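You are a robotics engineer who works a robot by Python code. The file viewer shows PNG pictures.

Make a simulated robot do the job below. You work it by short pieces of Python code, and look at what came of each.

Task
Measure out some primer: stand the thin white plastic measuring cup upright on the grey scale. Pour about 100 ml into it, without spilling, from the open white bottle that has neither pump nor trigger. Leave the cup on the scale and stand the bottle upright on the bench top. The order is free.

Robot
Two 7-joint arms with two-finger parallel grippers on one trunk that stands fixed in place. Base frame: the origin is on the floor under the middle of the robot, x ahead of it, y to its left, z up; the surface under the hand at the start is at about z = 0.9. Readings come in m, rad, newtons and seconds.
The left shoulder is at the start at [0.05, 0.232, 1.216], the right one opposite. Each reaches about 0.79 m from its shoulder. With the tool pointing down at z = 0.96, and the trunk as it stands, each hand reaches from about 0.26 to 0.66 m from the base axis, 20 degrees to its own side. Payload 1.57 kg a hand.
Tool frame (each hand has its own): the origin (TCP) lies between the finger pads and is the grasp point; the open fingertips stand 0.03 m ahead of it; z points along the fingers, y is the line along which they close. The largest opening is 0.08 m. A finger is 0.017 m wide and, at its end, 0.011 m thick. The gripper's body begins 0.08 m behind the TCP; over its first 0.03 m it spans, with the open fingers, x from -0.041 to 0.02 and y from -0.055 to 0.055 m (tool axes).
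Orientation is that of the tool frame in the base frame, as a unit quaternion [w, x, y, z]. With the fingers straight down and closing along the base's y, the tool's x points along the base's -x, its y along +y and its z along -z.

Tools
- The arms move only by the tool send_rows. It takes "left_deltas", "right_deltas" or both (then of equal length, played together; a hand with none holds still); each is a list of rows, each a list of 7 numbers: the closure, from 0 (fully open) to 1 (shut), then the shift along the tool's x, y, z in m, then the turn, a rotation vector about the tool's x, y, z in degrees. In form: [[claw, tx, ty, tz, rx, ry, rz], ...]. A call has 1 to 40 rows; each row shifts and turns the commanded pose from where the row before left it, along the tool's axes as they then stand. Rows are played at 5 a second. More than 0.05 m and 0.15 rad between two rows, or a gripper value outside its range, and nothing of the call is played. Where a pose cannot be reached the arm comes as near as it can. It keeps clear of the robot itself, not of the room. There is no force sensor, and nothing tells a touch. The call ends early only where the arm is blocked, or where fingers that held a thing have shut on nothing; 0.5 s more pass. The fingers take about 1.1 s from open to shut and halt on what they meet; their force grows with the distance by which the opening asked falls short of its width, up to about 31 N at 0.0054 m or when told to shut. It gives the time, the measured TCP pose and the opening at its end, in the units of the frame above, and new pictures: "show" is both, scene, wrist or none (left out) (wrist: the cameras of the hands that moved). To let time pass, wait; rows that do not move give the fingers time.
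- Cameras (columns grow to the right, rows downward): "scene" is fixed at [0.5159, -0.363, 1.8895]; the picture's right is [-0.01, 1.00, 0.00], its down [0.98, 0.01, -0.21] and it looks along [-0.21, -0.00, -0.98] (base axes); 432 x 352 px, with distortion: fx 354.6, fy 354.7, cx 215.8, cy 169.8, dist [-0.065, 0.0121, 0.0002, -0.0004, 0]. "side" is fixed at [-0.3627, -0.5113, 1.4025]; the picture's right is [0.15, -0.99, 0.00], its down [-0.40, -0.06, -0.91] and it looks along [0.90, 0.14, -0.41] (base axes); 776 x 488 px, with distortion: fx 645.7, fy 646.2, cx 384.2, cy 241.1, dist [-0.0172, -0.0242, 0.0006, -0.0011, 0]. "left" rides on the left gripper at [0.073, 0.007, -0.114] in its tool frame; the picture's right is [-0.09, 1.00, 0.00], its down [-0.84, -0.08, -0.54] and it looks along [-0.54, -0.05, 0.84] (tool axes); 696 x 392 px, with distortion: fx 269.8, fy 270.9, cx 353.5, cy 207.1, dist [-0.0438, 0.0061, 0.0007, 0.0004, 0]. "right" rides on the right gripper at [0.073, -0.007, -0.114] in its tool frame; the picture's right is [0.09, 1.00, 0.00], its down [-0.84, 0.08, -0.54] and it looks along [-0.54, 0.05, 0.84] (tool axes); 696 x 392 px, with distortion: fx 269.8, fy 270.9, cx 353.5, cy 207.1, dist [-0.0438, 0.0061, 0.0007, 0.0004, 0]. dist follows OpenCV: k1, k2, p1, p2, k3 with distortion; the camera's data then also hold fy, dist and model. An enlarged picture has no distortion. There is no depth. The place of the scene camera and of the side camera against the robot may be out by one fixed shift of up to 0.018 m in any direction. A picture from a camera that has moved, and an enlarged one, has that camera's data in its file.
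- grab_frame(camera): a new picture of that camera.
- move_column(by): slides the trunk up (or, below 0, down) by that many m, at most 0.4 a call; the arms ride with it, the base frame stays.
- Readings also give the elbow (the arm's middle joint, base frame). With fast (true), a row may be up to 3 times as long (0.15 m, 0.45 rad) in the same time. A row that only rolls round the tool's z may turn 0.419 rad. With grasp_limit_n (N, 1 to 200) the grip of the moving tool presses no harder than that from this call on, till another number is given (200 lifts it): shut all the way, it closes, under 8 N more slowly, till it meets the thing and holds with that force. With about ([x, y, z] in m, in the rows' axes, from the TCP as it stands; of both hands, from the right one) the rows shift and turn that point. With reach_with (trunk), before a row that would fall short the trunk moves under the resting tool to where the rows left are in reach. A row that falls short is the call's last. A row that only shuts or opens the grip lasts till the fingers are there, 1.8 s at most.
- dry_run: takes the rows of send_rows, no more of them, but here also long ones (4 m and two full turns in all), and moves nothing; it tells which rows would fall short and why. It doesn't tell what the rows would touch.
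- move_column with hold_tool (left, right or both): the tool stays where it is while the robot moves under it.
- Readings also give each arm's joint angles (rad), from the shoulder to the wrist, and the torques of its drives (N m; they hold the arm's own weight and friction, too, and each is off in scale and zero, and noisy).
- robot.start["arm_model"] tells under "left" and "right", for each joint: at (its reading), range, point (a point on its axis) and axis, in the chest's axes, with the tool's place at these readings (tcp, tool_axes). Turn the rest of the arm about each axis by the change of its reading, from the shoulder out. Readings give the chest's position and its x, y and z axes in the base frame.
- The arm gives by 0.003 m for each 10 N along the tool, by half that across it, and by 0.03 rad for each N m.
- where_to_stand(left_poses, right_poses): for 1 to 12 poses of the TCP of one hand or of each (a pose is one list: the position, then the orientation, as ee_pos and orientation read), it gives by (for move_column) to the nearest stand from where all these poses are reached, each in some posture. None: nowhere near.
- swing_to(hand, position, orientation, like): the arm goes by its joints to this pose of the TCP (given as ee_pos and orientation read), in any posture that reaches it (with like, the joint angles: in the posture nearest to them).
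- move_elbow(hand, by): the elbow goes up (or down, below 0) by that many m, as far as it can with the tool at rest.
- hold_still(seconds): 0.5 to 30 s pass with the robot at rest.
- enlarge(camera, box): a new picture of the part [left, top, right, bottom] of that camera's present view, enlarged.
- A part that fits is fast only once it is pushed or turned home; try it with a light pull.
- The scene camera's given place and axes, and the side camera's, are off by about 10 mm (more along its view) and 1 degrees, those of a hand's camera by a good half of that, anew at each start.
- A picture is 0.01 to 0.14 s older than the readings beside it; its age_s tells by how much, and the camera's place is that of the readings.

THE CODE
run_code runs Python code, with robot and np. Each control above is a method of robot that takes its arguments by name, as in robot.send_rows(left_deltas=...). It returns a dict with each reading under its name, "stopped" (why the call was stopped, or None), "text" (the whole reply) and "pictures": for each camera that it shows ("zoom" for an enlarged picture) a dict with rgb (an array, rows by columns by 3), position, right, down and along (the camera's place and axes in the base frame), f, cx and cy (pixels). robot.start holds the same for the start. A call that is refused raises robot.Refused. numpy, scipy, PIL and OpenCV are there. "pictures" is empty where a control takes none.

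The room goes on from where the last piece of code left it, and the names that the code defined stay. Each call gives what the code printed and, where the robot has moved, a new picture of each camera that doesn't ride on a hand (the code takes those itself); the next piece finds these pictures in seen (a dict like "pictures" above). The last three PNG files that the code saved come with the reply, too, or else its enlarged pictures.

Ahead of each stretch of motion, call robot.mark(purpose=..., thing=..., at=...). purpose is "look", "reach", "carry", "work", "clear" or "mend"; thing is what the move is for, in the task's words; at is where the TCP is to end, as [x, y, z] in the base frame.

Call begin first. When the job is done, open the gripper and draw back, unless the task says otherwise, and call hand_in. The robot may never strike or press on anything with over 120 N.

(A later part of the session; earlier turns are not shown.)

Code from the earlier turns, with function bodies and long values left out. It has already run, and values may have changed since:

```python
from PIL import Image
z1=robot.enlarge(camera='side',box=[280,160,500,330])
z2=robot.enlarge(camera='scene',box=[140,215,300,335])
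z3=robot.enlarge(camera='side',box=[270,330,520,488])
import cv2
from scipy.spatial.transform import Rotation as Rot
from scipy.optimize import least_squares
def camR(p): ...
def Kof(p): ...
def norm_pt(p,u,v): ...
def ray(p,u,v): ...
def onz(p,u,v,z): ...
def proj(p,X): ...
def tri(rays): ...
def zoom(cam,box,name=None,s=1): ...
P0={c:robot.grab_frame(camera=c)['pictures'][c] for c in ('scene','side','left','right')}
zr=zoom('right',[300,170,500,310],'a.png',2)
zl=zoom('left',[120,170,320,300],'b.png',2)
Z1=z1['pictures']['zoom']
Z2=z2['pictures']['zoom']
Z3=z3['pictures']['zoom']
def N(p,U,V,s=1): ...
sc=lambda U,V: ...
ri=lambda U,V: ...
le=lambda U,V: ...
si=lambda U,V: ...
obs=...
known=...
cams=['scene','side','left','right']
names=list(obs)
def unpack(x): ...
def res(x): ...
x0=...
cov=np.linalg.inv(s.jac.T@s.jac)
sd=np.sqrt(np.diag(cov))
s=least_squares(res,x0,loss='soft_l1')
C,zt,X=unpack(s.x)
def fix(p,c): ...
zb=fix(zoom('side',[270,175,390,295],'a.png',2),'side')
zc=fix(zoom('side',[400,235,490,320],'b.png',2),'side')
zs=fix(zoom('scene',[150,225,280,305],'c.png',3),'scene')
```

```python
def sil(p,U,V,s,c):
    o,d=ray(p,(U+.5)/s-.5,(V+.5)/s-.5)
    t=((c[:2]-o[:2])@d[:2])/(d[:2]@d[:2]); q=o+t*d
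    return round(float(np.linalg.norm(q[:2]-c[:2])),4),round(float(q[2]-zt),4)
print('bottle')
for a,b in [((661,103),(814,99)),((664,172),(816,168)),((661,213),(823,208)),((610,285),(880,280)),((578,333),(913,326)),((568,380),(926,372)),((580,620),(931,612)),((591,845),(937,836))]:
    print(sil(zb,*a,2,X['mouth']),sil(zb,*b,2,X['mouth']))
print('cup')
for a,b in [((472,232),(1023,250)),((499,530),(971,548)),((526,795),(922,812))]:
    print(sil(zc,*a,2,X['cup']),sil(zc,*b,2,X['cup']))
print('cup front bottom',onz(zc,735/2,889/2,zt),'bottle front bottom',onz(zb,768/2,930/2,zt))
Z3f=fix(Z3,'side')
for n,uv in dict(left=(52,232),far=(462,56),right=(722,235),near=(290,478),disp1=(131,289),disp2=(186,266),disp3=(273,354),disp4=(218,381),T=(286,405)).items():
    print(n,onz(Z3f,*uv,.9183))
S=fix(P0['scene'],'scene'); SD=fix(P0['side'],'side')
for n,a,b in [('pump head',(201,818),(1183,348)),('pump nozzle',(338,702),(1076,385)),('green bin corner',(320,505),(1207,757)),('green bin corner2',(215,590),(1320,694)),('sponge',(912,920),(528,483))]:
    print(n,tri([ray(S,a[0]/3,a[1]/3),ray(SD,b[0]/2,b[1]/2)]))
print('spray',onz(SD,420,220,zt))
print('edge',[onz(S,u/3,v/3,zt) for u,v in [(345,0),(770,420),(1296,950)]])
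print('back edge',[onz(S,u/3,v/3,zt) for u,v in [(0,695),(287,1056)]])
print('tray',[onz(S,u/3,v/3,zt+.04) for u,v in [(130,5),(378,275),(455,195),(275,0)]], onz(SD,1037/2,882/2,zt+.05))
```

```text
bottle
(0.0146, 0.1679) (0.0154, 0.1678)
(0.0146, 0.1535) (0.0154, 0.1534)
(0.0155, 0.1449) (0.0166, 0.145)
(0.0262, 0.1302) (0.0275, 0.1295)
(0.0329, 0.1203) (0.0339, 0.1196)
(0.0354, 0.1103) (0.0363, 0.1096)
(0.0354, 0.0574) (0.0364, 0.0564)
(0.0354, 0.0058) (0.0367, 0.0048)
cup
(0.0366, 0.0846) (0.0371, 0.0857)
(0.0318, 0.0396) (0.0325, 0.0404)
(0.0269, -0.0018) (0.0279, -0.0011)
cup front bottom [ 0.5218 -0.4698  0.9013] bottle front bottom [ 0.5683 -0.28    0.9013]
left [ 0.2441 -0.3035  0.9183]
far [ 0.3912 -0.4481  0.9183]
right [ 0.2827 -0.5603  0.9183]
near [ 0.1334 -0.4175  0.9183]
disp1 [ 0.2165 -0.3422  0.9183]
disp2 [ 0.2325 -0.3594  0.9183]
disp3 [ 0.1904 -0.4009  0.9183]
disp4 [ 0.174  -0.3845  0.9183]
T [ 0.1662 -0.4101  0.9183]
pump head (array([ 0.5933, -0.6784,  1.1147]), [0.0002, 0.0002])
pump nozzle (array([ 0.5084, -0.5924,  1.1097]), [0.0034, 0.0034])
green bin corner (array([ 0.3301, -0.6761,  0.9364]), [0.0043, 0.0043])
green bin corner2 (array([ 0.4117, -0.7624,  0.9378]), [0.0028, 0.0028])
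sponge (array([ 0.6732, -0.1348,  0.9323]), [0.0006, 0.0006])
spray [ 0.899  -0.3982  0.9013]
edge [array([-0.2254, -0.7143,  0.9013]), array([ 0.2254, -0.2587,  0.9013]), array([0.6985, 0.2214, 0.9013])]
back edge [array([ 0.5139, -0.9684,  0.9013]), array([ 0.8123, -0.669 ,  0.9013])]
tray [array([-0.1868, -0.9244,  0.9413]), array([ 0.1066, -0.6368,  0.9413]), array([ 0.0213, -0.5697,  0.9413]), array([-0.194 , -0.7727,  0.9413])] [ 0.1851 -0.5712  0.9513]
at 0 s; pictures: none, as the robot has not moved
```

```python
AM=robot.start['arm_model']['right']
q_at=np.array(AM['at']);PT=np.array(AM['point']);AX=np.array(AM['axis']);AX/=np.linalg.norm(AX,axis=1)[:,None];RG=np.array(AM['range'])
chest=np.array(robot.start['chest position'])
def fk(q,ch=None):
    ch=chest if ch is None else ch
    R=np.eye(3);t=np.zeros(3);pts=[]
    for i in range(7):
        pts.append(R@PT[i]+t+ch)
        Ri=Rot.from_rotvec(AX[i]*(q[i]-q_at[i])).as_matrix()
        t=t+R@(PT[i]-Ri@PT[i]);R=R@Ri
    return R@np.array(AM['tcp'])+t+ch,R@np.array(AM['tool_axes']).T,np.array(pts)
def ik(p,R,q0,w=0.02,ch=None):
    def f(q):
        a,B,_=fk(q,ch); return np.r_[(a-p)*10,Rot.from_matrix(B@R.T).as_rotvec()*2,(q-q0)*w]
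    s=least_squares(f,np.clip(q0,RG[:,0]+1e-3,RG[:,1]-1e-3),bounds=(RG[:,0],RG[:,1]))
    return s.x,np.linalg.norm(s.fun[:6])
def ori(head,pitch):
    h,p=np.radians([head,pitch])
    z=np.array([np.cos(h)*np.cos(p),np.sin(h)*np.cos(p),-np.sin(p)])
    x=np.array([np.cos(h)*np.sin(p),np.sin(h)*np.sin(p),np.cos(p)])
    return np.stack([x,np.cross(z,x),z],1)
def q2R(q): return Rot.from_quat([q[1],q[2],q[3],q[0]]).as_matrix()
def R2q(R): q=Rot.from_matrix(R).as_quat(); return [q[3],q[0],q[1],q[2]]
def rows_from(p0,R0,poses):
    rows=[]
    for p,R,c in poses:
        rows.append([float(c)]+list(map(float,R0.T@(p-p0)))+list(map(float,np.degrees(Rot.from_matrix(R0.T@R).as_rotvec()))));p0,R0=p,R
    return rows
def seg(p0,R0,p1,R1,c,ds=.03,da=.12):
    rv=Rot.from_matrix(R0.T@R1).as_rotvec()
    n=int(max(1,np.ceil(np.linalg.norm(p1-p0)/ds),np.ceil(np.linalg.norm(rv)/da)))
    return [(p0+(p1-p0)*t,R0@Rot.from_rotvec(rv*t).as_matrix(),c) for t in np.arange(1,n+1)/n]
def track(poses,q,every=1,ch=None):
    for i,(p,R,c) in enumerate(poses):
        q,e=ik(p,R,q,ch=ch)
        if i%every==0 or i==len(poses)-1: print(i,np.round(p,3),np.round(q,2),'err %.3f'%e,'elb',np.round(fk(q,ch)[2][3],3),'wr',np.round(fk(q,ch)[2][5],3))
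    return q
st=robot.start
p0=np.array(st['right_ee_pos']);R0=q2R(st['right_orientation'])
cup=np.array([.5485,-.4658]);bot=np.array([.5984,-.2716]);spot=np.array([.280,-.449])
Rc=ori(-60,30);pc=np.r_[cup,.957]
path=seg(p0,R0,pc-Rc[:,2]*.09,Rc,0)+seg(pc-Rc[:,2]*.09,Rc,pc,Rc,0)
q=track(path,q_at,3)
Rs=ori(-90,30);ps=np.r_[spot,.975]
path2=seg(pc,Rc,ps,Rs,0);q=track(path2,q,3)
d=robot.dry_run(right_deltas=rows_from(p0,R0,path+path2));print(d)
```

```text
0 [ 0.349 -0.452  1.234] [ 1.9  -0.22  1.17  1.59  1.17  1.95  1.51] err 0.000 elb [ 0.324 -0.186  1.315] wr [ 0.356 -0.439  1.444]
3 [ 0.376 -0.443  1.196] [ 1.76 -0.37  1.18  1.66  1.21  1.78  1.32] err 0.000 elb [ 0.326 -0.143  1.274] wr [ 0.393 -0.391  1.398]
6 [ 0.403 -0.434  1.157] [ 1.4  -0.4   0.89  1.73  1.44  1.79  1.11] err 0.000 elb [ 0.325 -0.13   1.18 ] wr [ 0.418 -0.344  1.346]
9 [ 0.429 -0.425  1.118] [ 1.09 -0.4   0.65  1.79  1.64  1.75  0.95] err 0.000 elb [ 0.302 -0.127  1.102] wr [ 0.431 -0.301  1.288]
12 [ 0.456 -0.416  1.079] [ 0.84 -0.4   0.49  1.83  1.8   1.62  0.82] err 0.000 elb [ 0.267 -0.125  1.045] wr [ 0.433 -0.268  1.227]
15 [ 0.483 -0.407  1.041] [ 0.63 -0.4   0.4   1.85  1.93  1.42  0.68] err 0.000 elb [ 0.227 -0.124  1.004] wr [ 0.428 -0.248  1.166]
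18 [ 0.51  -0.398  1.002] [ 0.45 -0.35  0.33  1.83  2.08  1.21  0.52] err 0.000 elb [ 0.189 -0.137  0.972] wr [ 0.419 -0.241  1.107]
21 [ 0.539 -0.449  0.968] [ 0.51 -0.21  0.43  1.63  2.17  1.1   0.58] err 0.000 elb [ 0.207 -0.177  0.971] wr [ 0.448 -0.291  1.073]
22 [ 0.548 -0.466  0.957] [ 0.53 -0.17  0.45  1.55  2.19  1.06  0.61] err 0.000 elb [ 0.213 -0.19   0.972] wr [ 0.458 -0.308  1.062]
0 [ 0.519 -0.464  0.959] [ 0.48 -0.21  0.45  1.66  2.15  1.1   0.61] err 0.000 elb [ 0.199 -0.178  0.965] wr [ 0.437 -0.301  1.064]
3 [ 0.429 -0.458  0.965] [ 0.32 -0.33  0.45  1.94  2.03  1.2   0.64] err 0.000 elb [ 0.157 -0.144  0.954] wr [ 0.377 -0.284  1.07 ]
6 [ 0.34  -0.453  0.971] [ 0.16 -0.4   0.42  2.17  1.94  1.3   0.69] err 0.000 elb [ 0.112 -0.124  0.947] wr [ 0.319 -0.272  1.076]
8 [ 0.28  -0.449  0.975] [ 0.03 -0.4   0.37  2.32  1.91  1.4   0.75] err 0.000 elb [ 0.076 -0.123  0.941] wr [ 0.28  -0.267  1.08 ]
{'stopped': None, 'text': "right hand would fall short: row 11, 12, 13, 14, 15, 16, 17, 18, 19, 26, 27, 28, 29, 30, 31, 32 (row 11: the arm would meet the robot's body; short by 0.016 m and 0.122 rad; another posture of the arm reaches the last pose; with reach_with the robot looks for a place from which the rows are in reach)", 'right hand would fall short': "row 11, 12, 13, 14, 15, 16, 17, 18, 19, 26, 27, 28, 29, 30, 31, 32 (row 11: the arm would meet the robot's body; short by 0.016 m and 0.122 rad; another posture of the arm reaches the last pose; with reach_with the robot looks for a place from which the rows are in reach)", 'pictures': {}}
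at 0 s; pictures: scene, side
```

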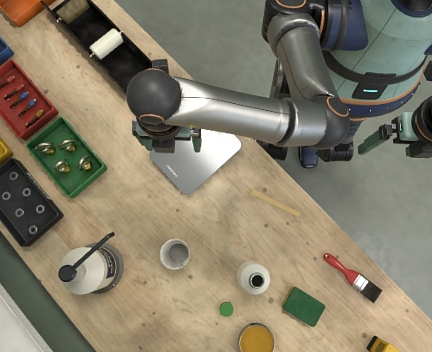

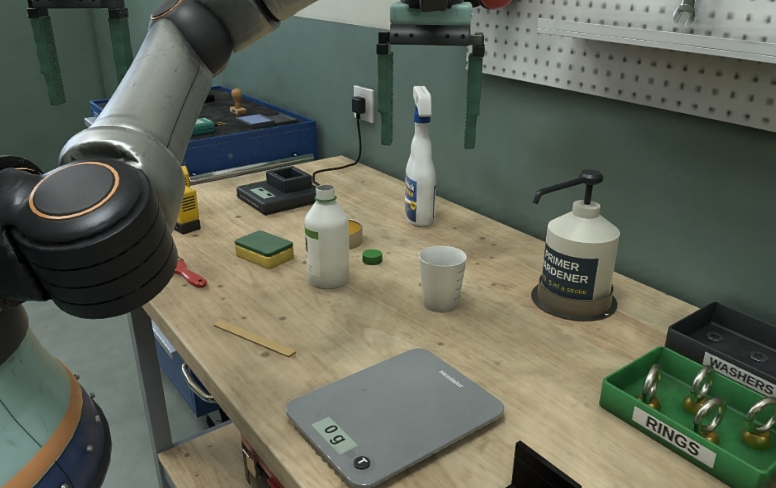

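```python
import time
def rotm(a,t):
    K=np.array([[0,-a[2],a[1]],[a[2],0,-a[0]],[-a[1],a[0],0]]);return np.eye(3)+np.sin(t)*K+(1-np.cos(t))*K@K
TA=np.array(AM['tool_axes']).T;TC=np.array(AM['tcp'])
def fkJ(q,ch=None):
    ch=chest if ch is None else ch
    R=np.eye(3);t=np.zeros(3);pts=np.zeros((7,3));ax=np.zeros((7,3))
    for i in range(7):
        pts[i]=R@PT[i]+t+ch;ax[i]=R@AX[i]
        Ri=rotm(AX[i],q[i]-q_at[i]);t=t+R@(PT[i]-Ri@PT[i]);R=R@Ri
    p=R@TC+t+ch
    return p,R@TA,pts,np.vstack([np.cross(ax,p-pts).T,ax.T])
def fk(q,ch=None): return fkJ(q,ch)[:3]
def ikfix(p,R,q0,j=None,ch=None,it=40):
    q=q0.copy()
    for _ in range(it):
        a,B,pts,J=fkJ(q,ch); e=np.r_[p-a,Rot.from_matrix(R@B.T).as_rotvec()]
        if np.linalg.norm(e)<1e-4: return q,True
        if j is not None: J[:,j]=0
        dq=J.T@np.linalg.solve(J@J.T+1e-4*np.eye(6),e); q+=dq*min(1,.5/np.abs(dq).max())
    return q,False
rng=np.random.default_rng(0)
def enum(p,R,ch=None,vals=np.arange(-2.4,2.5,.4)):
    for v in vals:
        sols=[]
        for k in range(10):
            q=rng.uniform(RG[:,0],RG[:,1]);q[2]=v
            q,ok=ikfix(p,R,q,2,ch); q=(q+np.pi)%(2*np.pi)-np.pi
            if ok and np.all(q>RG[:,0]) and np.all(q<RG[:,1]) and not any(np.abs(q-s).max()<.05 for s in sols): sols.append(q)
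        for q in sols: print('  ',np.round(q,2),'elb',np.round(fk(q,ch)[2][3],3))
for nm,p,R in [('cup -30/30',pc,ori(-30,30)),('scale -60/45',ps,ori(-60,45)),('scale -45/60',ps,ori(-45,60)),('bottle -10/25',np.r_[bot,.97],ori(-10,25))]:
    print(nm); enum(p,R)
```

```text
cup -30/30
   [ 1.79  1.11 -2.4   1.76  0.21 -0.94 -1.13] elb [ 0.192 -0.49   1.232]
   [ 1.49  1.2  -2.    1.76  0.2  -0.97 -1.31] elb [ 0.172 -0.499  1.197]
   [ 1.17  1.23 -1.6   1.76  0.18 -0.99 -1.45] elb [ 0.158 -0.502  1.169]
   [ 0.85  1.21 -1.2   1.76  0.16 -1.01 -1.59] elb [ 0.146 -0.5    1.14 ]
   [ 0.55  1.13 -0.8   1.76  0.13 -1.03 -1.76] elb [ 0.134 -0.492  1.104]
   [ 0.3   0.95 -0.4   1.76  0.08 -1.06 -2.01] elb [ 0.121 -0.466  1.051]
   [-1.04  2.56 -0.    1.76  0.2  -0.81 -0.38] elb [ 0.272 -0.393  1.321]
   [ 0.2   0.58 -0.    1.76 -0.01 -1.07 -2.46] elb [ 0.119 -0.393  0.978]
   [-1.15  2.19  0.4   1.76  0.22 -0.89 -0.88] elb [ 0.219 -0.466  1.271]
   [ 0.55 -0.26  0.8   1.76 -0.2  -0.96  2.71] elb [ 0.212 -0.17   0.976]
   [ 1.79 -0.22  2.4   1.76 -0.04 -0.73  0.94] elb [ 0.337 -0.181  1.264]
scale -60/45
scale -45/60
   [ 2.36  2.19 -2.4   2.5   0.71 -1.63 -1.99] elb [-0.052 -0.479  1.09 ]
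   [ 2.36  2.19 -2.4   2.5  -2.43  1.63  1.15] elb [-0.052 -0.479  1.09 ]
   [ 1.76  1.97 -2.    2.5   0.8  -1.38 -1.72] elb [-0.044 -0.51   1.189]
   [ 1.76  1.97 -2.    2.5  -2.34  1.38  1.43] elb [-0.044 -0.51   1.189]
   [ 1.25  1.92 -1.6   2.5  -2.32  1.24  1.56] elb [-0.029 -0.514  1.241]
   [ 1.25  1.92 -1.6   2.5   0.82 -1.24 -1.58] elb [-0.029 -0.514  1.241]
   [ 0.75  1.96 -1.2   2.5   0.82 -1.1  -1.44] elb [-0.008 -0.511  1.288]
   [ 0.75  1.96 -1.2   2.5  -2.32  1.1   1.7 ] elb [-0.008 -0.511  1.288]
   [ 0.17  2.13 -0.8   2.5  -2.38  0.87  1.97] elb [ 0.039 -0.488  1.359]
   [ 0.17  2.13 -0.8   2.5   0.76 -0.87 -1.17] elb [ 0.039 -0.488  1.359]
   [-0.89  1.01  0.8   2.5   0.74 -1.58 -1.92] elb [-0.053 -0.489  1.113]
   [-0.89  1.01  0.8   2.5  -2.4   1.58  1.22] elb [-0.053 -0.489  1.113]
   [ 1.76 -0.39  2.    2.5   2.32  1.15 -1.54] elb [ 0.326 -0.136  1.258]
   [ 2.36  0.07  2.4   2.5   2.61  0.63 -2.32] elb [ 0.266 -0.264  1.413]
   [ 2.36  0.07  2.4   2.5  -0.54 -0.63  0.83] elb [ 0.266 -0.264  1.413]
bottle -10/25
   [ 1.77  0.71 -2.4   1.79  0.12 -1.02 -0.97] elb [ 0.282 -0.412  1.246]
   [ 1.49  0.85 -2.    1.79  0.08 -1.04 -1.27] elb [ 0.257 -0.44   1.189]
   [ 1.18  0.9  -1.6   1.79  0.04 -1.05 -1.5 ] elb [ 0.235 -0.449  1.139]
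   [ 0.88  0.86 -1.2   1.79 -0.   -1.06 -1.74] elb [ 0.213 -0.443  1.089]
   [ 0.6   0.73 -0.8   1.79 -0.05 -1.05 -2.02] elb [ 0.19  -0.418  1.034]
   [ 0.38  0.46 -0.4   1.79 -0.11 -1.02 -2.4 ] elb [ 0.165 -0.356  0.973]
   [ 0.29  0.03 -0.    1.79 -0.17 -0.96 -2.95] elb [ 0.152 -0.24   0.938]
at 0 s; pictures: none, as the robot has not moved
```

```python
class Arm:
    def __init__(s,n):
        m=robot.start['arm_model'][n];s.n=n;s.at=np.array(m['at']);s.PT=np.array(m['point']);s.AX=np.array(m['axis']);s.AX/=np.linalg.norm(s.AX,axis=1)[:,None];s.RG=np.array(m['range']);s.TC=np.array(m['tcp']);s.TA=Rot.from_matrix(np.array(m['tool_axes']).T).as_matrix()
    def fkJ(s,q,ch=None):
        ch=chest if ch is None else ch
        R=np.eye(3);t=np.zeros(3);pts=np.zeros((7,3));ax=np.zeros((7,3))
        for i in range(7):
            pts[i]=R@s.PT[i]+t+ch;ax[i]=R@s.AX[i]
            Ri=rotm(s.AX[i],q[i]-s.at[i]);t=t+R@(s.PT[i]-Ri@s.PT[i]);R=R@Ri
        p=R@s.TC+t+ch
        return p,R@s.TA,pts,np.vstack([np.cross(ax,p-pts).T,ax.T])
    def ik(s,p,R,q0,j=None,ch=None,it=40,clip=False):
        q=q0.copy()
        for _ in range(it):
            a,B,pts,J=s.fkJ(q,ch); e=np.r_[p-a,Rot.from_matrix(R@B.T).as_rotvec()]
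            if np.linalg.norm(e)<1e-4: return q,True
            if j is not None: J[:,j]=0
            dq=J.T@np.linalg.solve(J@J.T+1e-4*np.eye(6),e); q+=dq*min(1,.5/np.abs(dq).max())
            if clip: q=np.clip(q,s.RG[:,0],s.RG[:,1])
        return q,False
    def enum(s,p,R,ch=None,vals=np.arange(-2.5,2.6,.5)):
        for v in vals:
            sols=[]
            for k in range(10):
                q=rng.uniform(s.RG[:,0],s.RG[:,1]);q[2]=v
                q,ok=s.ik(p,R,q,2,ch); q=(q+np.pi)%(2*np.pi)-np.pi
                if ok and np.all(q>s.RG[:,0]) and np.all(q<s.RG[:,1]) and not any(np.abs(q-u).max()<.05 for u in sols): sols.append(q)
            for q in sols: print('  ',np.round(q,2),'elb',np.round(s.fkJ(q,ch)[2][3],3))
    def track(s,poses,q,every=3,ch=None):
        for i,(p,R,c) in enumerate(poses):
            q,ok=s.ik(p,R,q,ch=ch,clip=True);pts=s.fkJ(q,ch)[2]
            if i%every==0 or i==len(poses)-1: print(i,np.round(p,3),np.round(q,2),ok,'elb',np.round(pts[3],3),'wr',np.round(pts[5],3))
        return q
AR,AL=Arm('right'),Arm('left')
def pourpose(head,pitch,tilt,sgn=1,hg=.07,lip=np.r_[spot,1.025],flip=False):
    h=np.radians(head);a=np.array([np.cos(h),np.sin(h),0]);T=rotm(a*sgn,np.radians(tilt))
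    d=np.cross(a*sgn,[0,0,1])
    R=ori(head,pitch)
    if flip: R=R@np.diag([-1,-1,1])
    return lip-T@(d*.015+np.array([0,0,.168-hg])),T@R
for hd in (-60,-80):
    p,R=pourpose(hd,25,85);print('right pour',hd,p);AR.enum(p,R)
for hd in (-55,):
    p,R=pourpose(hd,20,85);print('left pour',hd,p);AL.enum(p,R)
print('left grasp');AL.enum(np.r_[bot,.97],ori(-43,18),ch=chest-[0,0,.05])
print(robot.where_to_stand(left_poses=[list(np.r_[bot,.97])+R2q(ori(-43,18))]))
```

```text
right pour -60 [ 0.3657 -0.3995  1.0314]
   [ 1.55  1.29 -2.5   2.46 -0.56 -1.93  0.51] elb [ 0.142 -0.511  1.197]
   [ 1.55  1.29 -2.5   2.46  2.59  1.93 -2.63] elb [ 0.142 -0.511  1.197]
   [ 1.09  1.38 -2.    2.46  2.5   1.85 -2.75] elb [ 0.111 -0.517  1.174]
   [ 1.09  1.38 -2.    2.46 -0.64 -1.85  0.39] elb [ 0.111 -0.517  1.174]
   [ 0.62  1.4  -1.5   2.46  2.46  1.8  -2.82] elb [ 0.092 -0.518  1.158]
   [ 0.62  1.4  -1.5   2.46 -0.68 -1.8   0.32] elb [ 0.092 -0.518  1.158]
   [ 0.15  1.37 -1.    2.46 -0.73 -1.74  0.25] elb [ 0.072 -0.516  1.141]
   [ 0.15  1.37 -1.    2.46  2.41  1.74 -2.89] elb [ 0.072 -0.516  1.141]
   [-0.3   1.24 -0.5   2.46 -0.8  -1.62  0.12] elb [ 0.036 -0.506  1.109]
   [-0.56  0.59  0.    2.46 -0.92 -1.09 -0.34] elb [-0.064 -0.394  0.997]
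   [-0.56  0.59  0.    2.46  2.22  1.09  2.8 ] elb [-0.064 -0.394  0.997]
   [ 2.96  1.85  2.5   2.46 -0.77 -1.66  0.17] elb [ 0.05  -0.511  1.122]
   [ 2.96  1.85  2.5   2.46  2.37  1.66 -2.97] elb [ 0.05  -0.511  1.122]
right pour -80 [ 0.3774 -0.4318  1.0314]
   [ 0.36  1.17 -1.    2.3  -0.58 -2.    0.11] elb [ 0.106 -0.495  1.096]
   [-0.05  0.95 -0.5   2.3  -0.79 -1.81 -0.14] elb [ 0.059 -0.465  1.035]
   [-0.26  0.24  0.    2.3   2.06  1.2   2.56] elb [-0.005 -0.302  0.933]
   [-0.26  0.24  0.    2.3  -1.08 -1.2  -0.58] elb [-0.005 -0.302  0.933]
left pour -55 [ 0.361  -0.3923  1.0314]
left grasp
   [ 1.23 -0.39 -1.5   0.67  0.23 -0.36 -2.08] elb [0.3   0.103 1.077]
{'stopped': None, 'text': 'by: -0.2', 'by': -0.2, 'pictures': {}}
at 0 s; pictures: scene, side
```

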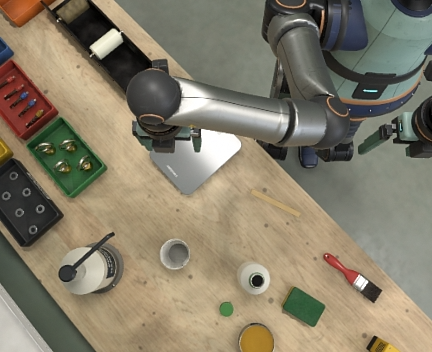

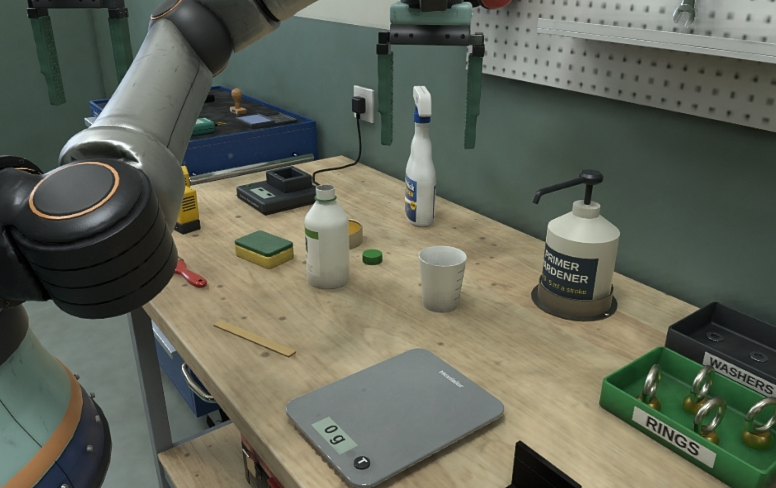

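```python
def segdist(a,b,c,d):
    t=np.linspace(0,1,12)[:,None];P=a+(b-a)*t;v=d-c
    u=np.clip((P-c)@v/(v@v+1e-12),0,1)[:,None];return np.linalg.norm(P-(c+u*v),axis=1).min()
def caps(q,ch=None):
    p,R,pts,_=AR.fkJ(q,ch)
    return [(pts[1],pts[1]+1e-6,.075),(pts[1],pts[3],.052),(pts[3],pts[5],.045),(pts[5],p-R[:,2]*.11,.048),(p+R@[-.01,-.04,-.095],p+R@[-.01,.04,-.095],.028),(p+R@[.073,-.007,-.125],p+R@[.073,-.007,-.124],.03)]
disp=np.array([.203,-.372,.918]);cuptop=np.r_[spot,1.01]
def vis(cs,cam,X): return min(segdist(a,b,C[cam][0],X)-r for a,b,r in cs)
def pourpose(az,head,pitch,tilt,hg=.068,lip=np.r_[spot,1.025],flip=False):
    d=np.array([np.cos(np.radians(az)),np.sin(np.radians(az)),0]);T=rotm(np.cross([0,0,1],d),np.radians(tilt))
    R=ori(head,pitch)
    if flip: R=R@np.diag([-1,-1,1])
    return lip-T@(d*.015+np.array([0,0,.168-hg])),T@R
def allsol(p,R,vals,n=5):
    out=[]
    for v in vals:
        sols=[]
        for k in range(n):
            q=rng.uniform(RG[:,0],RG[:,1]);q[2]=v;q[3]=2
            q,ok=AR.ik(p,R,q,2,it=25)
            if not ok: continue
            for qq in (q,np.r_[q[:4],q[4]+np.pi,-q[5],q[6]+np.pi]):
                qq=(qq+np.pi)%(2*np.pi)-np.pi
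                if np.all(qq>RG[:,0]) and np.all(qq<RG[:,1]) and not any(np.abs(qq-u).max()<.05 for u in sols): sols.append(qq)
        out+=sols
    return out
marg=lambda q:min((q-RG[:,0]).min(),(RG[:,1]-q).min())
t0=time.time();RES=[]
for az in range(90,271,30):
    for dh in (-90,-65,-40,40,65,90):
        p,R=pourpose(az,az+dh,15,88)
        for q in allsol(p,R,(-2.1,-1.4,-.7,0,.7,1.4,2.1),3):
            m=marg(q);q2=q;ok=True;cs=caps(q);v=[vis(cs,'side',disp),vis(cs,'side',cuptop),vis(cs,'scene',cuptop)];ez=cs[1][1][2]
            for tl in (70,55):
                q2,o=AR.ik(*pourpose(az,az+dh,15,tl,lip=np.r_[spot,1.04]),q2);ok&=o;m=min(m,marg(q2))
            if ok and m>.08: RES.append((az,dh,m,v,q,q2,cs[1][1]))
print(time.time()-t0)
for r in RES:
    if r[3][0]>.01 and r[6][2]>.98: print(r[0],r[1],'m%.2f'%r[2],np.round(r[3],2),np.round(r[4],2),np.round(r[5],1),np.round(r[6],2))
```

```text
4   2.25  1.94  0.96  1.52] [ 0.1  2.2 -1.4  2.   1.5  0.9  2.3] [ 0.05 -0.46  1.4 ]
90 -65 m0.24 [ 0.07 -0.02  0.08] [ 0.03  2.33 -1.4   2.25 -1.2  -0.96 -1.63] [ 0.1  2.2 -1.4  2.  -1.6 -0.9 -0.8] [ 0.05 -0.46  1.4 ]
90 -40 m0.24 [0.06 0.02 0.07] [ 0.92  2.33 -1.4   2.24  1.25 -0.39  1.98] [ 1.2  2.2 -1.7  1.9  2.3 -0.7  1.1] [-0.1  -0.46  1.33]
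90 -40 m0.24 [0.06 0.02 0.07] [ 0.92  2.33 -1.4   2.24 -1.89  0.39 -1.16] [ 1.2  2.2 -1.7  1.9 -0.8  0.7 -2. ] [-0.1  -0.46  1.33]
90 40 m0.23 [0.16 0.1  0.  ] [-0.63  2.2   0.    1.5  -1.18  1.65 -1.67] [-0.9  2.1  0.2  1.1 -0.9  1.8 -2.2] [ 0.17 -0.47  1.34]
90 40 m0.23 [0.16 0.1  0.  ] [-0.63  2.2   0.    1.5   1.96 -1.65  1.47] [-0.9  2.1  0.2  1.1  2.2 -1.8  0.9] [ 0.17 -0.47  1.34]
90 40 m0.16 [0.16 0.1  0.  ] [ 1.37 -0.08  1.4   1.5  -2.07 -1.56  0.03] [ 1.4  0.2  1.6  1.1 -2.1 -1.8 -0.2] [ 0.34 -0.23  1.16]
90 40 m0.09 [ 0.16  0.1  -0.01] [ 1.95  0.02  2.1   1.5   0.3   1.16 -2.63] [ 1.9  0.4  2.3  1.1  0.3  1.5 -2.9] [ 0.33 -0.26  1.31]
90 65 m0.12 [0.16 0.09 0.04] [ 1.24 -0.02  1.4   1.2  -2.35 -1.72  0.12] [ 1.3  0.2  1.6  1.  -2.3 -1.9 -0.2] [ 0.33 -0.25  1.12]
90 90 m0.11 [0.16 0.08 0.06] [ 1.1   0.07  1.4   0.92 -2.59 -1.89  0.11] [ 1.2  0.1  1.6  0.9 -2.6 -1.9 -0.3] [ 0.31 -0.27  1.08]
120 -90 m0.33 [ 0.02 -0.04  0.07] [ 1.34  2.03 -2.1   1.72  0.78  0.91  2.15] [ 1.2  2.  -2.1  1.7  0.8  0.9  2.7] [-0.06 -0.5   1.23]
120 -90 m0.47 [ 0.02 -0.04  0.07] [ 1.34  2.03 -2.1   1.72 -2.36 -0.91 -0.99] [ 1.2  2.  -2.1  1.7 -2.3 -0.9 -0.5] [-0.06 -0.5   1.23]
120 -90 m0.55 [0.1  0.02 0.07] [ 0.14  1.93 -1.4   1.72  1.3   1.32  1.89] [ 0.1  1.9 -1.4  1.7  1.2  1.2  2.4] [ 0.04 -0.51  1.3 ]
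120 -90 m0.63 [0.1  0.02 0.07] [ 0.14  1.93 -1.4   1.72 -1.84 -1.32 -1.25] [ 0.1  1.9 -1.4  1.7 -1.9 -1.2 -0.7] [ 0.04 -0.51  1.3 ]
120 -65 m0.19 [0.12 0.01 0.08] [ 0.41  2.15 -1.4   1.87  0.95  0.73  2.11] [ 0.1  2.  -1.2  1.6  0.7  1.   2.8] [-0.   -0.49  1.35]
120 -65 m0.42 [0.12 0.01 0.08] [ 0.41  2.15 -1.4   1.87 -2.19 -0.73 -1.03] [ 0.1  2.  -1.2  1.6 -2.4 -1.  -0.3] [-0.   -0.49  1.35]
120 -40 m0.44 [ 0.05 -0.01  0.07] [ 1.07  2.13 -1.4   1.95 -1.01  0.58 -2.43] [ 1.1  1.9 -1.5  1.5 -0.6  1.1 -2.5] [-0.07 -0.49  1.28]
120 -40 m0.36 [ 0.05 -0.01  0.07] [ 1.07  2.13 -1.4   1.95  2.14 -0.58  0.71] [ 1.1  1.9 -1.5  1.5  2.5 -1.1  0.7] [-0.07 -0.49  1.28]
120 40 m0.17 [ 0.16  0.1  -0.03] [-0.65  2.38  0.    1.67  1.83 -1.42  1.25] [-1.   2.3  0.2  1.2  2.1 -1.6  0.6] [ 0.2  -0.43  1.37]
120 40 m0.17 [ 0.16  0.1  -0.03] [-0.65  2.38  0.    1.67 -1.32  1.42 -1.89] [-1.   2.3  0.2  1.2 -1.   1.6 -2.5] [ 0.2  -0.43  1.37]
120 40 m0.09 [ 0.16  0.1  -0.  ] [ 1.37 -0.32  1.4   1.67 -1.98 -1.27 -0.33] [ 1.4 -0.   1.6  1.2 -2.1 -1.6 -0.5] [ 0.33 -0.16  1.16]
120 40 m0.09 [ 0.16  0.1  -0.  ] [ 1.37 -0.32  1.4   1.67  1.16  1.27  2.81] [ 1.4 -0.   1.6  1.2  1.   1.6  2.7] [ 0.33 -0.16  1.16]
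120 65 m0.09 [0.14 0.09 0.03] [ 0.78 -0.07  0.7   1.48 -1.76 -1.75 -0.33] [ 0.9 -0.   0.9  1.2 -1.8 -1.9 -0.7] [ 0.27 -0.22  1.02]
120 65 m0.09 [0.14 0.09 0.03] [ 0.78 -0.07  0.7   1.48  1.39  1.75  2.81] [ 0.9 -0.   0.9  1.2  1.4  1.9  2.5] [ 0.27 -0.22  1.02]
120 90 m0.27 [0.12 0.08 0.06] [ 0.69 -0.07  0.7   1.28 -2.07 -1.7  -0.24] [ 0.7 -0.1  0.8  1.2 -2.  -1.7 -0.7] [ 0.25 -0.22  1.  ]
120 90 m0.10 [0.12 0.08 0.06] [ 0.69 -0.07  0.7   1.28  1.07  1.7   2.9 ] [ 0.7 -0.1  0.8  1.2  1.1  1.7  2.4] [ 0.25 -0.22  1.  ]
120 90 m0.11 [0.16 0.08 0.06] [ 1.07 -0.29  1.4   1.28 -2.7  -1.39  0.09] [ 1.2 -0.3  1.6  1.2 -2.7 -1.4 -0.4] [ 0.3  -0.16  1.08]
150 -90 m0.18 [0.08 0.01 0.07] [ 0.56  1.69 -1.4   1.32 -2.56 -1.38 -0.75] [ 0.5  1.7 -1.4  1.3 -2.7 -1.3 -0.2] [ 0.04 -0.53  1.23]
150 -90 m0.20 [0.1  0.04 0.07] [-0.39  1.79 -0.7   1.32  0.83  1.49  2.26] [-0.5  1.8 -0.6  1.3  0.7  1.4  2.8] [ 0.08 -0.52  1.26]
150 -90 m0.44 [0.1  0.04 0.07] [-0.39  1.79 -0.7   1.32 -2.32 -1.49 -0.88] [-0.5  1.8 -0.6  1.3 -2.4 -1.4 -0.3] [ 0.08 -0.52  1.26]
150 -40 m0.51 [ 0.05 -0.01  0.06] [ 1.22  1.87 -1.4   1.69  2.31 -0.99  0.2 ] [ 1.1  1.6 -1.3  1.3  2.3 -1.5  0.4] [-0.01 -0.52  1.24]
150 -40 m0.35 [0.16 0.06 0.06] [ 2.29  0.43  2.1   1.69 -1.83 -1.37 -1.23] [ 2.   0.5  2.2  1.3 -2.1 -1.7 -0.6] [ 0.25 -0.37  1.38]
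150 -40 m0.35 [0.16 0.06 0.06] [2.29 0.43 2.1  1.69 1.31 1.37 1.91] [2.  0.5 2.2 1.3 1.1 1.7 2.5] [ 0.25 -0.37  1.38]
150 40 m0.09 [ 0.12  0.06 -0.01] [ 1.96  1.27 -2.1   1.92 -2.04  1.9  -2.15] [ 1.8  1.1 -2.1  1.5 -1.7  1.9 -2.6] [ 0.15 -0.51  1.24]
150 40 m0.09 [ 0.12  0.06 -0.01] [ 1.96  1.27 -2.1   1.92  1.1  -1.9   0.99] [ 1.8  1.1 -2.1  1.5  1.5 -1.9  0.6] [ 0.15 -0.51  1.24]
150 40 m0.11 [0.16 0.09 0.01] [ 0.79 -0.25  0.7   1.92  1.84  1.65  2.33] [ 0.9 -0.1  0.8  1.5  1.6  1.9  2.2] [ 0.27 -0.17  1.02]
150 40 m0.11 [0.16 0.09 0.01] [ 0.79 -0.25  0.7   1.92 -1.3  -1.65 -0.82] [ 0.9 -0.1  0.8  1.5 -1.5 -1.9 -1. ] [ 0.27 -0.17  1.02]
180 -65 m0.10 [ 0.07 -0.    0.07] [ 0.43  1.52 -0.7   1.22  2.76 -1.51 -0.35] [ 0.6  1.3 -0.7  1.   2.4 -1.8  0.2] [ 0.08 -0.52  1.2 ]
180 -40 m0.33 [ 0.07 -0.01  0.04] [ 2.07  1.64 -2.1   1.52  2.25 -1.39 -0.09] [ 1.9  1.3 -2.2  1.1  2.4 -1.7  0. ] [ 0.05 -0.53  1.2 ]
180 -40 m0.22 [0.07 0.   0.04] [ 1.31  1.63 -1.4   1.52  2.31 -1.35 -0.13] [ 1.3  1.3 -1.4  1.1  2.2 -1.8  0.2] [ 0.05 -0.53  1.22]
180 -40 m0.16 [ 0.16  0.08 -0.  ] [ 2.07  0.3   2.1   1.52 -1.9  -1.67 -1.46] [ 1.8  0.3  2.1  1.1 -2.1 -1.8 -1. ] [ 0.3  -0.34  1.34]
180 -40 m0.16 [ 0.16  0.08 -0.  ] [2.07 0.3  2.1  1.52 1.24 1.67 1.68] [1.8 0.3 2.1 1.1 1.1 1.8 2.2] [ 0.3  -0.34  1.34]
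180 40 m0.15 [0.11 0.05 0.02] [ 1.98  1.35 -2.1   2.21  0.92 -1.76  0.72] [ 1.9  1.1 -2.2  1.9  1.3 -1.9  0.4] [ 0.13 -0.51  1.24]
180 40 m0.15 [0.11 0.05 0.02] [ 1.98  1.35 -2.1   2.21 -2.22  1.76 -2.42] [ 1.9  1.1 -2.2  1.9 -1.9  1.9 -2.7] [ 0.13 -0.51  1.24]
180 40 m0.09 [0.13 0.07 0.02] [-0.86  1.85  0.7   2.21 -2.16  1.68 -2.36] [-1.1  2.2  0.7  1.9 -1.7  1.7 -2.7] [ 0.13 -0.51  1.26]
180 40 m0.09 [0.13 0.07 0.02] [-0.86  1.85  0.7   2.21  0.98 -1.68  0.78] [-1.1  2.2  0.7  1.9  1.4 -1.7  0.5] [ 0.13 -0.51  1.26]
210 -65 m0.08 [0.11 0.05 0.06] [ 1.69  1.26 -2.1   1.1  -0.35  1.82  2.53] [ 1.6  1.1 -2.2  0.9 -0.4  1.9  2.9] [ 0.16 -0.51  1.22]
210 -40 m0.24 [0.1  0.03 0.03] [ 1.97  1.43 -2.1   1.47  2.35 -1.58 -0.45] [ 1.8  1.1 -2.2  1.3  2.3 -1.8 -0.2] [ 0.11 -0.52  1.23]
210 -40 m0.18 [0.15 0.09 0.03] [-0.55  2.05  0.    1.47 -0.33  1.37  2.37] [-1.   2.4  0.1  1.3 -0.3  1.5  2.6] [ 0.14 -0.49  1.32]
210 -40 m0.17 [ 0.16  0.09 -0.03] [ 1.97  0.14  2.1   1.47 -2.06 -1.81 -1.78] [ 1.7  0.   2.   1.3 -2.2 -1.8 -1.4] [ 0.32 -0.29  1.32]
210 -40 m0.17 [ 0.16  0.09 -0.03] [1.97 0.14 2.1  1.47 1.08 1.81 1.36] [1.7 0.  2.  1.3 0.9 1.8 1.8] [ 0.32 -0.29  1.32]
240 -40 m0.19 [0.12 0.05 0.01] [ 1.94  1.31 -2.1   1.56  2.31 -1.74 -0.72] [ 1.9  1.1 -2.2  1.5  2.1 -1.8 -0.4] [ 0.14 -0.51  1.24]
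240 -40 m0.19 [0.12 0.05 0.01] [ 1.94  1.31 -2.1   1.56 -0.83  1.74  2.42] [ 1.9  1.1 -2.2  1.5 -1.   1.8  2.8] [ 0.14 -0.51  1.24]
240 -40 m0.09 [0.13 0.07 0.01] [-0.94  1.89  0.7   1.56 -0.74  1.67  2.35] [-1.1  2.2  0.6  1.5 -0.9  1.7  2.7] [ 0.14 -0.51  1.26]
240 -40 m0.09 [0.13 0.07 0.01] [-0.94  1.89  0.7   1.56  2.4  -1.67 -0.79] [-1.1  2.2  0.6  1.5  2.3 -1.7 -0.5] [ 0.14 -0.51  1.26]
240 -40 m0.10 [0.16 0.09 0.01] [ 1.94 -0.08  2.1   1.56 -2.26 -1.79 -2.19] [ 1.7 -0.3  2.   1.5 -2.3 -1.7 -1.8] [ 0.33 -0.23  1.31]
240 -40 m0.10 [0.16 0.09 0.01] [ 1.94 -0.08  2.1   1.56  0.88  1.79  0.95] [ 1.7 -0.3  2.   1.5  0.8  1.7  1.3] [ 0.33 -0.23  1.31]
270 -40 m0.13 [ 0.12  0.06 -0.04] [ 1.95  1.27 -2.1   1.77 -0.95  1.88  2.18] [ 1.9  1.1 -2.2  1.9 -1.2  1.9  2.6] [ 0.15 -0.51  1.24]
270 -40 m0.13 [ 0.12  0.06 -0.04] [ 1.95  1.27 -2.1   1.77  2.19 -1.88 -0.96] [ 1.9  1.1 -2.2  1.9  1.9 -1.9 -0.5] [ 0.15 -0.51  1.24]
270 -40 m0.15 [ 0.14  0.08 -0.04] [-0.93  1.95  0.7   1.77 -0.88  1.79  2.11] [-1.   2.2  0.6  1.9 -1.1  1.7  2.5] [ 0.16 -0.5   1.27]
270 -40 m0.15 [ 0.14  0.08 -0.04] [-0.93  1.95  0.7   1.77  2.26 -1.79 -1.03] [-1.   2.2  0.6  1.9  2.  -1.7 -0.6] [ 0.16 -0.5   1.27]
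at 0 s; pictures: none, as the robot has not moved
```

```python
def benchclear(q,ch=None):
    m=9
    for a,b,r in caps(q,ch)[1:]:
        for t in np.linspace(0,1,10):
            P=a+(b-a)*t; out=max(0,(P[1]-(P[0]-.484))/2**.5); m=min(m,np.hypot(out,max(0,P[2]-.901))-r)
    return m
def show(nm,p,R,vals=(-2,-1.5,-1,-.6,-.3,0,.3,.6,1,1.5,2)):
    print(nm,np.round(p,3),'wr',np.round(p-R[:,2]*.21,3))
    for q in allsol(p,R,vals,6):
        if q[5]>0 and q[4]>-.5 and q[1]<1.7 and q[0]>-.5: cs=caps(q);print('   ',np.round(q,2),'elb',np.round(cs[1][1],2),'bench %.3f'%benchclear(q),np.round([vis(cs,'side',disp),vis(cs,'side',cuptop),vis(cs,'scene',cuptop)],2))
show('cup',pc,ori(-60,30))
show('scale',ps,ori(-125,30))
show('bottle',np.r_[bot,.97],ori(-45,20))
show('bottle',np.r_[bot,.97],ori(-25,20))
for az,dh in ((150,90),(130,90),(150,70)):
    for tl in (50,90): show(f'pour {az} {dh} {tl}',*pourpose(az,az+dh,20,tl))
```

```text
cup [ 0.548 -0.466  0.957] wr [ 0.458 -0.308  1.062]
    [ 0.48  0.51 -0.3   1.55  2.76  1.51  1.18] elb [ 0.19 -0.37  0.99] bench 0.040 [-0.    0.05  0.05]
    [0.44 0.24 0.   1.55 2.52 1.37 0.94] elb [ 0.19 -0.3   0.96] bench 0.011 [0.03 0.1  0.1 ]
    [ 0.48 -0.04  0.3   1.55  2.29  1.17  0.71] elb [ 0.2  -0.23  0.96] bench 0.021 [0.1  0.14 0.14]
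    [ 0.6  -0.28  0.6   1.55  2.1   0.95  0.53] elb [ 0.22 -0.16  0.99] bench 0.058 [0.16 0.17 0.16]
scale [ 0.28  -0.449  0.975] wr [ 0.384 -0.3    1.08 ]
    [ 0.45 -0.4   0.6   1.91  1.47  1.67  1.12] elb [ 0.18 -0.13  0.97] bench 0.068 [0.11 0.05 0.02]
bottle [ 0.598 -0.272  0.97 ] wr [ 0.459 -0.132  1.042]
    [ 0.79  0.41 -1.    1.48  2.77  1.64  1.5 ] elb [ 0.26 -0.33  1.03] bench 0.059 [0.07 0.07 0.07]
    [ 0.57  0.2  -0.6   1.48  2.44  1.49  1.24] elb [ 0.22 -0.28  0.98] bench 0.027 [0.06 0.13 0.13]
    [ 0.46 -0.03 -0.3   1.48  2.19  1.3   1.06] elb [ 0.2  -0.22  0.96] bench 0.024 [0.11 0.17 0.2 ]
    [ 0.42 -0.3   0.    1.48  1.95  1.05  0.91] elb [ 0.18 -0.15  0.97] bench 0.057 [0.16 0.17 0.26]
bottle [ 0.598 -0.272  0.97 ] wr [ 0.42  -0.188  1.042]
    [ 0.47  0.43 -0.6   1.71  2.7   1.22  1.11] elb [ 0.19 -0.34  0.98] bench 0.026 [0.   0.08 0.09]
    [ 0.34  0.17 -0.3   1.71  2.56  1.08  0.83] elb [ 0.16 -0.27  0.95] bench 0.003 [0.05 0.16 0.16]
    [ 0.29 -0.16  0.    1.71  2.46  0.87  0.5 ] elb [ 0.15 -0.19  0.94] bench 0.039 [0.14 0.17 0.22]
pour 150 90 50 [ 0.355 -0.492  0.972] wr [ 0.406 -0.294  1.018]
    [0.22 0.23 0.   1.71 1.93 1.91 2.18] elb [ 0.13 -0.3   0.94] bench 0.002 [0.04 0.07 0.05]
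    [ 0.27 -0.1   0.3   1.71  1.63  1.58  2.11] elb [ 0.15 -0.21  0.94] bench 0.019 [0.1  0.07 0.05]
    [ 0.4  -0.36  0.6   1.71  1.36  1.27  2.13] elb [ 0.17 -0.14  0.96] bench 0.027 [0.14 0.07 0.05]
pour 150 90 90 [ 0.367 -0.499  1.04 ] wr [ 0.403 -0.292  1.04 ]
    [0.23 0.24 0.   1.77 1.73 1.78 2.71] elb [ 0.14 -0.3   0.94] bench 0.000 [0.03 0.07 0.05]
    [ 0.28 -0.11  0.3   1.77  1.44  1.41  2.7 ] elb [ 0.15 -0.21  0.94] bench 0.026 [0.11 0.07 0.05]
    [ 0.42 -0.39  0.6   1.77  1.16  1.11  2.79] elb [ 0.18 -0.13  0.97] bench 0.052 [0.14 0.07 0.05]
pour 130 90 50 [ 0.335 -0.515  0.972] wr [ 0.451 -0.346  1.018]
    [0.42 0.08 0.3  1.44 1.65 1.9  2.23] elb [ 0.19 -0.26  0.95] bench 0.008 [0.07 0.07 0.05]
    [ 0.53 -0.15  0.6   1.44  1.37  1.64  2.25] elb [ 0.21 -0.2   0.97] bench 0.027 [0.12 0.07 0.05]
    [ 0.74 -0.36  1.    1.45  1.02  1.36  2.36] elb [ 0.25 -0.14  1.01] bench 0.027 [0.16 0.07 0.05]
    [ 1.4  -0.4   2.    1.44  0.07  1.02  2.94] elb [ 0.32 -0.13  1.16] bench 0.027 [0.16 0.07 0.05]
pour 130 90 90 [ 0.344 -0.526  1.04 ] wr [ 0.449 -0.344  1.04 ]
    [0.43 0.07 0.3  1.51 1.43 1.76 2.77] elb [ 0.19 -0.26  0.96] bench 0.009 [0.07 0.07 0.05]
pour 150 70 50 [ 0.355 -0.492  0.972] wr [ 0.437 -0.326  1.07 ]
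    [0.43 0.01 0.3  1.64 1.84 1.89 2.13] elb [ 0.19 -0.24  0.95] bench 0.014 [0.08 0.08 0.04]
    [ 0.56 -0.25  0.6   1.64  1.56  1.59  2.09] elb [ 0.22 -0.17  0.98] bench 0.052 [0.15 0.08 0.04]
pour 150 70 90 [ 0.367 -0.499  1.04 ] wr [ 0.397 -0.302  1.107]
    [0.32 0.33 0.   1.9  2.07 1.98 2.71] elb [ 0.16 -0.33  0.96] bench 0.003 [0.   0.08 0.04]
    [ 0.38 -0.07  0.3   1.9   1.75  1.59  2.57] elb [ 0.18 -0.22  0.95] bench 0.028 [0.11 0.08 0.04]
    [ 0.53 -0.39  0.6   1.9   1.51  1.23  2.55] elb [ 0.2  -0.13  0.98] bench 0.076 [0.16 0.08 0.04]
at 0 s; pictures: none, as the robot has not moved
```

```python
ch2=chest+[0,0,.055]
def trk(poses,q,ch=ch2,every=100):
    mm=9;bc=9;q2min=9
    for i,(p,R,c) in enumerate(poses):
        q,ok=AR.ik(p,R,q,ch=ch,clip=True);mm=min(mm,marg(q));bc=min(bc,benchclear(q,ch));q2min=min(q2min,q[1])
        if not ok: print('  fail',i)
        if (i+1)%every==0 or i==len(poses)-1:
            pts=AR.fkJ(q,ch)[2];print('  ',np.round(p,3),np.round(q,2),'elb',np.round(pts[3],2),'wr',np.round(pts[5],2),'marg %.2f bench %.3f'%(mm,bc))
    return q
def chain(keys,q,ch=ch2):
    for (a,A),(b,B) in zip(keys[:-1],keys[1:]): q=trk(seg(a,A,b,B,0),q,ch)
    return q
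Rc=ori(-60,22);pc=np.r_[cup,.955];pre=pc-Rc[:,2]*.09+[0,0,.02]
for q3 in (0.1,-.2):
    qa,ok=AR.ik(pre,Rc,np.array([.3,0,q3,1.8,2.3,1.2,.7]),2,ch2);print('q3',q3,qa,ok)
    for t in np.linspace(0,1,7):
        p,R,pts,_=AR.fkJ(AR.at+(qa-AR.at)*t,ch2);print('    sw',np.round(p,3),np.round(pts[3],2),np.round(pts[5],2))
    Rs=ori(-115,22);ps=np.r_[spot,.972];Rb=ori(-35,20);pb=np.r_[bot,.97];up=np.array([0,0,1.])
    keys=[(pre,Rc),(pc,Rc),(pc+up*.05,Rc),(ps+up*.03,Rs),(ps,Rs),(ps-Rs[:,2]*.08+up*.02,Rs),(pb-Rb[:,2]*.09,Rb),(pb,Rb),(pb+up*.06,Rb),pourpose(150,235,20,45,lip=np.r_[spot,1.06]),pourpose(150,235,20,70),pourpose(150,235,20,95)]
    chain(keys,qa)
```

```text
q3 0.1 [ 0.2518 -0.1377  0.1     1.7461  2.0575  1.192   0.8981] True
    sw [ 0.341 -0.453  1.3  ] [ 0.32 -0.2   1.38] [ 0.34 -0.45  1.51]
    sw [ 0.357 -0.493  1.267] [ 0.34 -0.2   1.31] [ 0.38 -0.43  1.47]
    sw [ 0.38  -0.52   1.242] [ 0.34 -0.2   1.23] [ 0.41 -0.4   1.41]
    sw [ 0.414 -0.527  1.215] [ 0.32 -0.2   1.15] [ 0.44 -0.36  1.35]
    sw [ 0.457 -0.51   1.172] [ 0.28 -0.2   1.08] [ 0.45 -0.32  1.26]
    sw [ 0.495 -0.465  1.103] [ 0.22 -0.19  1.03] [ 0.45 -0.27  1.18]
    sw [ 0.507 -0.394  1.009] [ 0.14 -0.19  0.99] [ 0.41 -0.22  1.09]
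   [ 0.548 -0.466  0.955] [0.36 0.02 0.2  1.39 2.12 1.   1.06] elb [ 0.17 -0.24  1.  ] wr [ 0.45 -0.3   1.03] marg 0.30 bench 0.047
   [ 0.548 -0.466  1.005] [0.4  0.01 0.21 1.52 2.19 1.09 0.9 ] elb [ 0.18 -0.24  1.01] wr [ 0.45 -0.3   1.08] marg 0.41 bench 0.061
   [ 0.28  -0.449  1.002] [ 0.16 -0.24  0.33  1.91  1.62  1.73  1.21] elb [ 0.11 -0.17  0.99] wr [ 0.36 -0.27  1.08] marg 0.16 bench 0.065
   [ 0.28  -0.449  0.972] [ 0.13 -0.24  0.35  1.84  1.65  1.7   1.31] elb [ 0.1  -0.17  0.99] wr [ 0.36 -0.27  1.05] marg 0.16 bench 0.064
   [ 0.311 -0.382  1.022] [ 0.24 -0.35  0.2   1.84  1.46  1.84  1.23] elb [ 0.13 -0.13  1.  ] wr [ 0.39 -0.21  1.1 ] marg 0.05 bench 0.081
   [ 0.529 -0.223  1.001] [ 0.1  -0.23 -0.22  1.79  2.06  1.04  0.86] elb [ 0.1  -0.16  0.99] wr [ 0.37 -0.11  1.07] marg 0.02 bench 0.089
   [ 0.598 -0.272  0.97 ] [ 0.3  -0.13 -0.09  1.48  2.14  0.91  0.95] elb [ 0.16 -0.19  1.  ] wr [ 0.44 -0.16  1.04] marg 0.19 bench 0.059
   [ 0.598 -0.272  1.03 ] [ 0.35 -0.16 -0.09  1.62  2.23  1.02  0.76] elb [ 0.17 -0.18  1.  ] wr [ 0.44 -0.16  1.1 ] marg 0.25 bench 0.079
   [ 0.35 -0.49  1.  ] [ 0.32 -0.16  0.39  1.64  1.61  1.58  2.09] elb [ 0.16 -0.19  1.  ] wr [ 0.42 -0.3   1.06] marg 0.19 bench 0.065
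   [ 0.366 -0.499  1.005] [ 0.27 -0.12  0.35  1.61  1.59  1.49  2.56] elb [ 0.15 -0.2   0.99] wr [ 0.41 -0.3   1.05] marg 0.25 bench 0.054
   [ 0.365 -0.498  1.049] [ 0.23 -0.09  0.28  1.7   1.51  1.46  2.92] elb [ 0.14 -0.21  0.99] wr [ 0.4  -0.29  1.06] marg 0.08 bench 0.061
q3 -0.2 [ 0.2686  0.2014 -0.2     1.7461  2.2963  1.4809  1.1026] True
    sw [ 0.341 -0.453  1.3  ] [ 0.32 -0.2   1.38] [ 0.34 -0.45  1.51]
    sw [ 0.348 -0.501  1.278] [ 0.34 -0.21  1.31] [ 0.36 -0.44  1.48]
    sw [ 0.366 -0.534  1.269] [ 0.34 -0.23  1.23] [ 0.4  -0.42  1.44]
    sw [ 0.403 -0.543  1.256] [ 0.32 -0.24  1.15] [ 0.43 -0.38  1.38]
    sw [ 0.455 -0.522  1.218] [ 0.28 -0.26  1.09] [ 0.45 -0.33  1.3 ]
    sw [ 0.501 -0.471  1.136] [ 0.22 -0.27  1.03] [ 0.45 -0.28  1.2 ]
    sw [ 0.507 -0.394  1.009] [ 0.15 -0.29  1.  ] [ 0.41 -0.22  1.09]
   [ 0.548 -0.466  0.955] [ 0.35  0.29 -0.13  1.39  2.36  1.22  1.25] elb [ 0.17 -0.31  1.01] wr [ 0.45 -0.3   1.03] marg 0.50 bench 0.047
   [ 0.548 -0.466  1.005] [ 0.38  0.3  -0.11  1.52  2.42  1.31  1.11] elb [ 0.17 -0.32  1.02] wr [ 0.45 -0.3   1.08] marg 0.44 bench 0.060
   [ 0.28  -0.449  1.002] [0.09 0.03 0.12 1.91 1.83 2.01 1.25] elb [ 0.1  -0.24  0.98] wr [ 0.36 -0.27  1.08] marg 0.00 bench 0.049
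   [ 0.28  -0.449  0.972] [0.06 0.01 0.13 1.84 1.86 1.97 1.36] elb [ 0.09 -0.24  0.98] wr [ 0.36 -0.27  1.05] marg 0.02 bench 0.063
   [ 0.311 -0.382  1.022] [ 0.21 -0.19  0.06  1.84  1.58  2.01  1.22] elb [ 0.13 -0.18  0.99] wr [ 0.39 -0.21  1.1 ] marg 0.00 bench 0.071
   [ 0.529 -0.223  1.001] [ 0.16 -0.06 -0.36  1.79  2.16  1.2   0.96] elb [ 0.11 -0.21  0.98] wr [ 0.37 -0.11  1.07] marg 0.05 bench 0.089
   [ 0.598 -0.272  0.97 ] [ 0.33  0.01 -0.26  1.48  2.24  1.03  1.05] elb [ 0.16 -0.23  1.  ] wr [ 0.44 -0.16  1.04] marg 0.36 bench 0.059
   [ 0.598 -0.272  1.03 ] [ 0.38  0.   -0.24  1.62  2.33  1.15  0.88] elb [ 0.18 -0.23  1.  ] wr [ 0.44 -0.16  1.1 ] marg 0.40 bench 0.064
   [ 0.35 -0.49  1.  ] [ 0.28 -0.04  0.27  1.64  1.73  1.71  2.11] elb [ 0.15 -0.22  0.99] wr [ 0.42 -0.3   1.06] marg 0.30 bench 0.064
   [ 0.366 -0.499  1.005] [ 0.24 -0.01  0.23  1.61  1.69  1.6   2.57] elb [ 0.14 -0.23  0.99] wr [ 0.41 -0.3   1.05] marg 0.33 bench 0.054
   [ 0.365 -0.498  1.049] [0.2  0.02 0.18 1.7  1.6  1.57 2.92] elb [ 0.13 -0.24  0.99] wr [ 0.4  -0.29  1.06] marg 0.08 bench 0.059
at 0 s; pictures: none, as the robot has not moved
```

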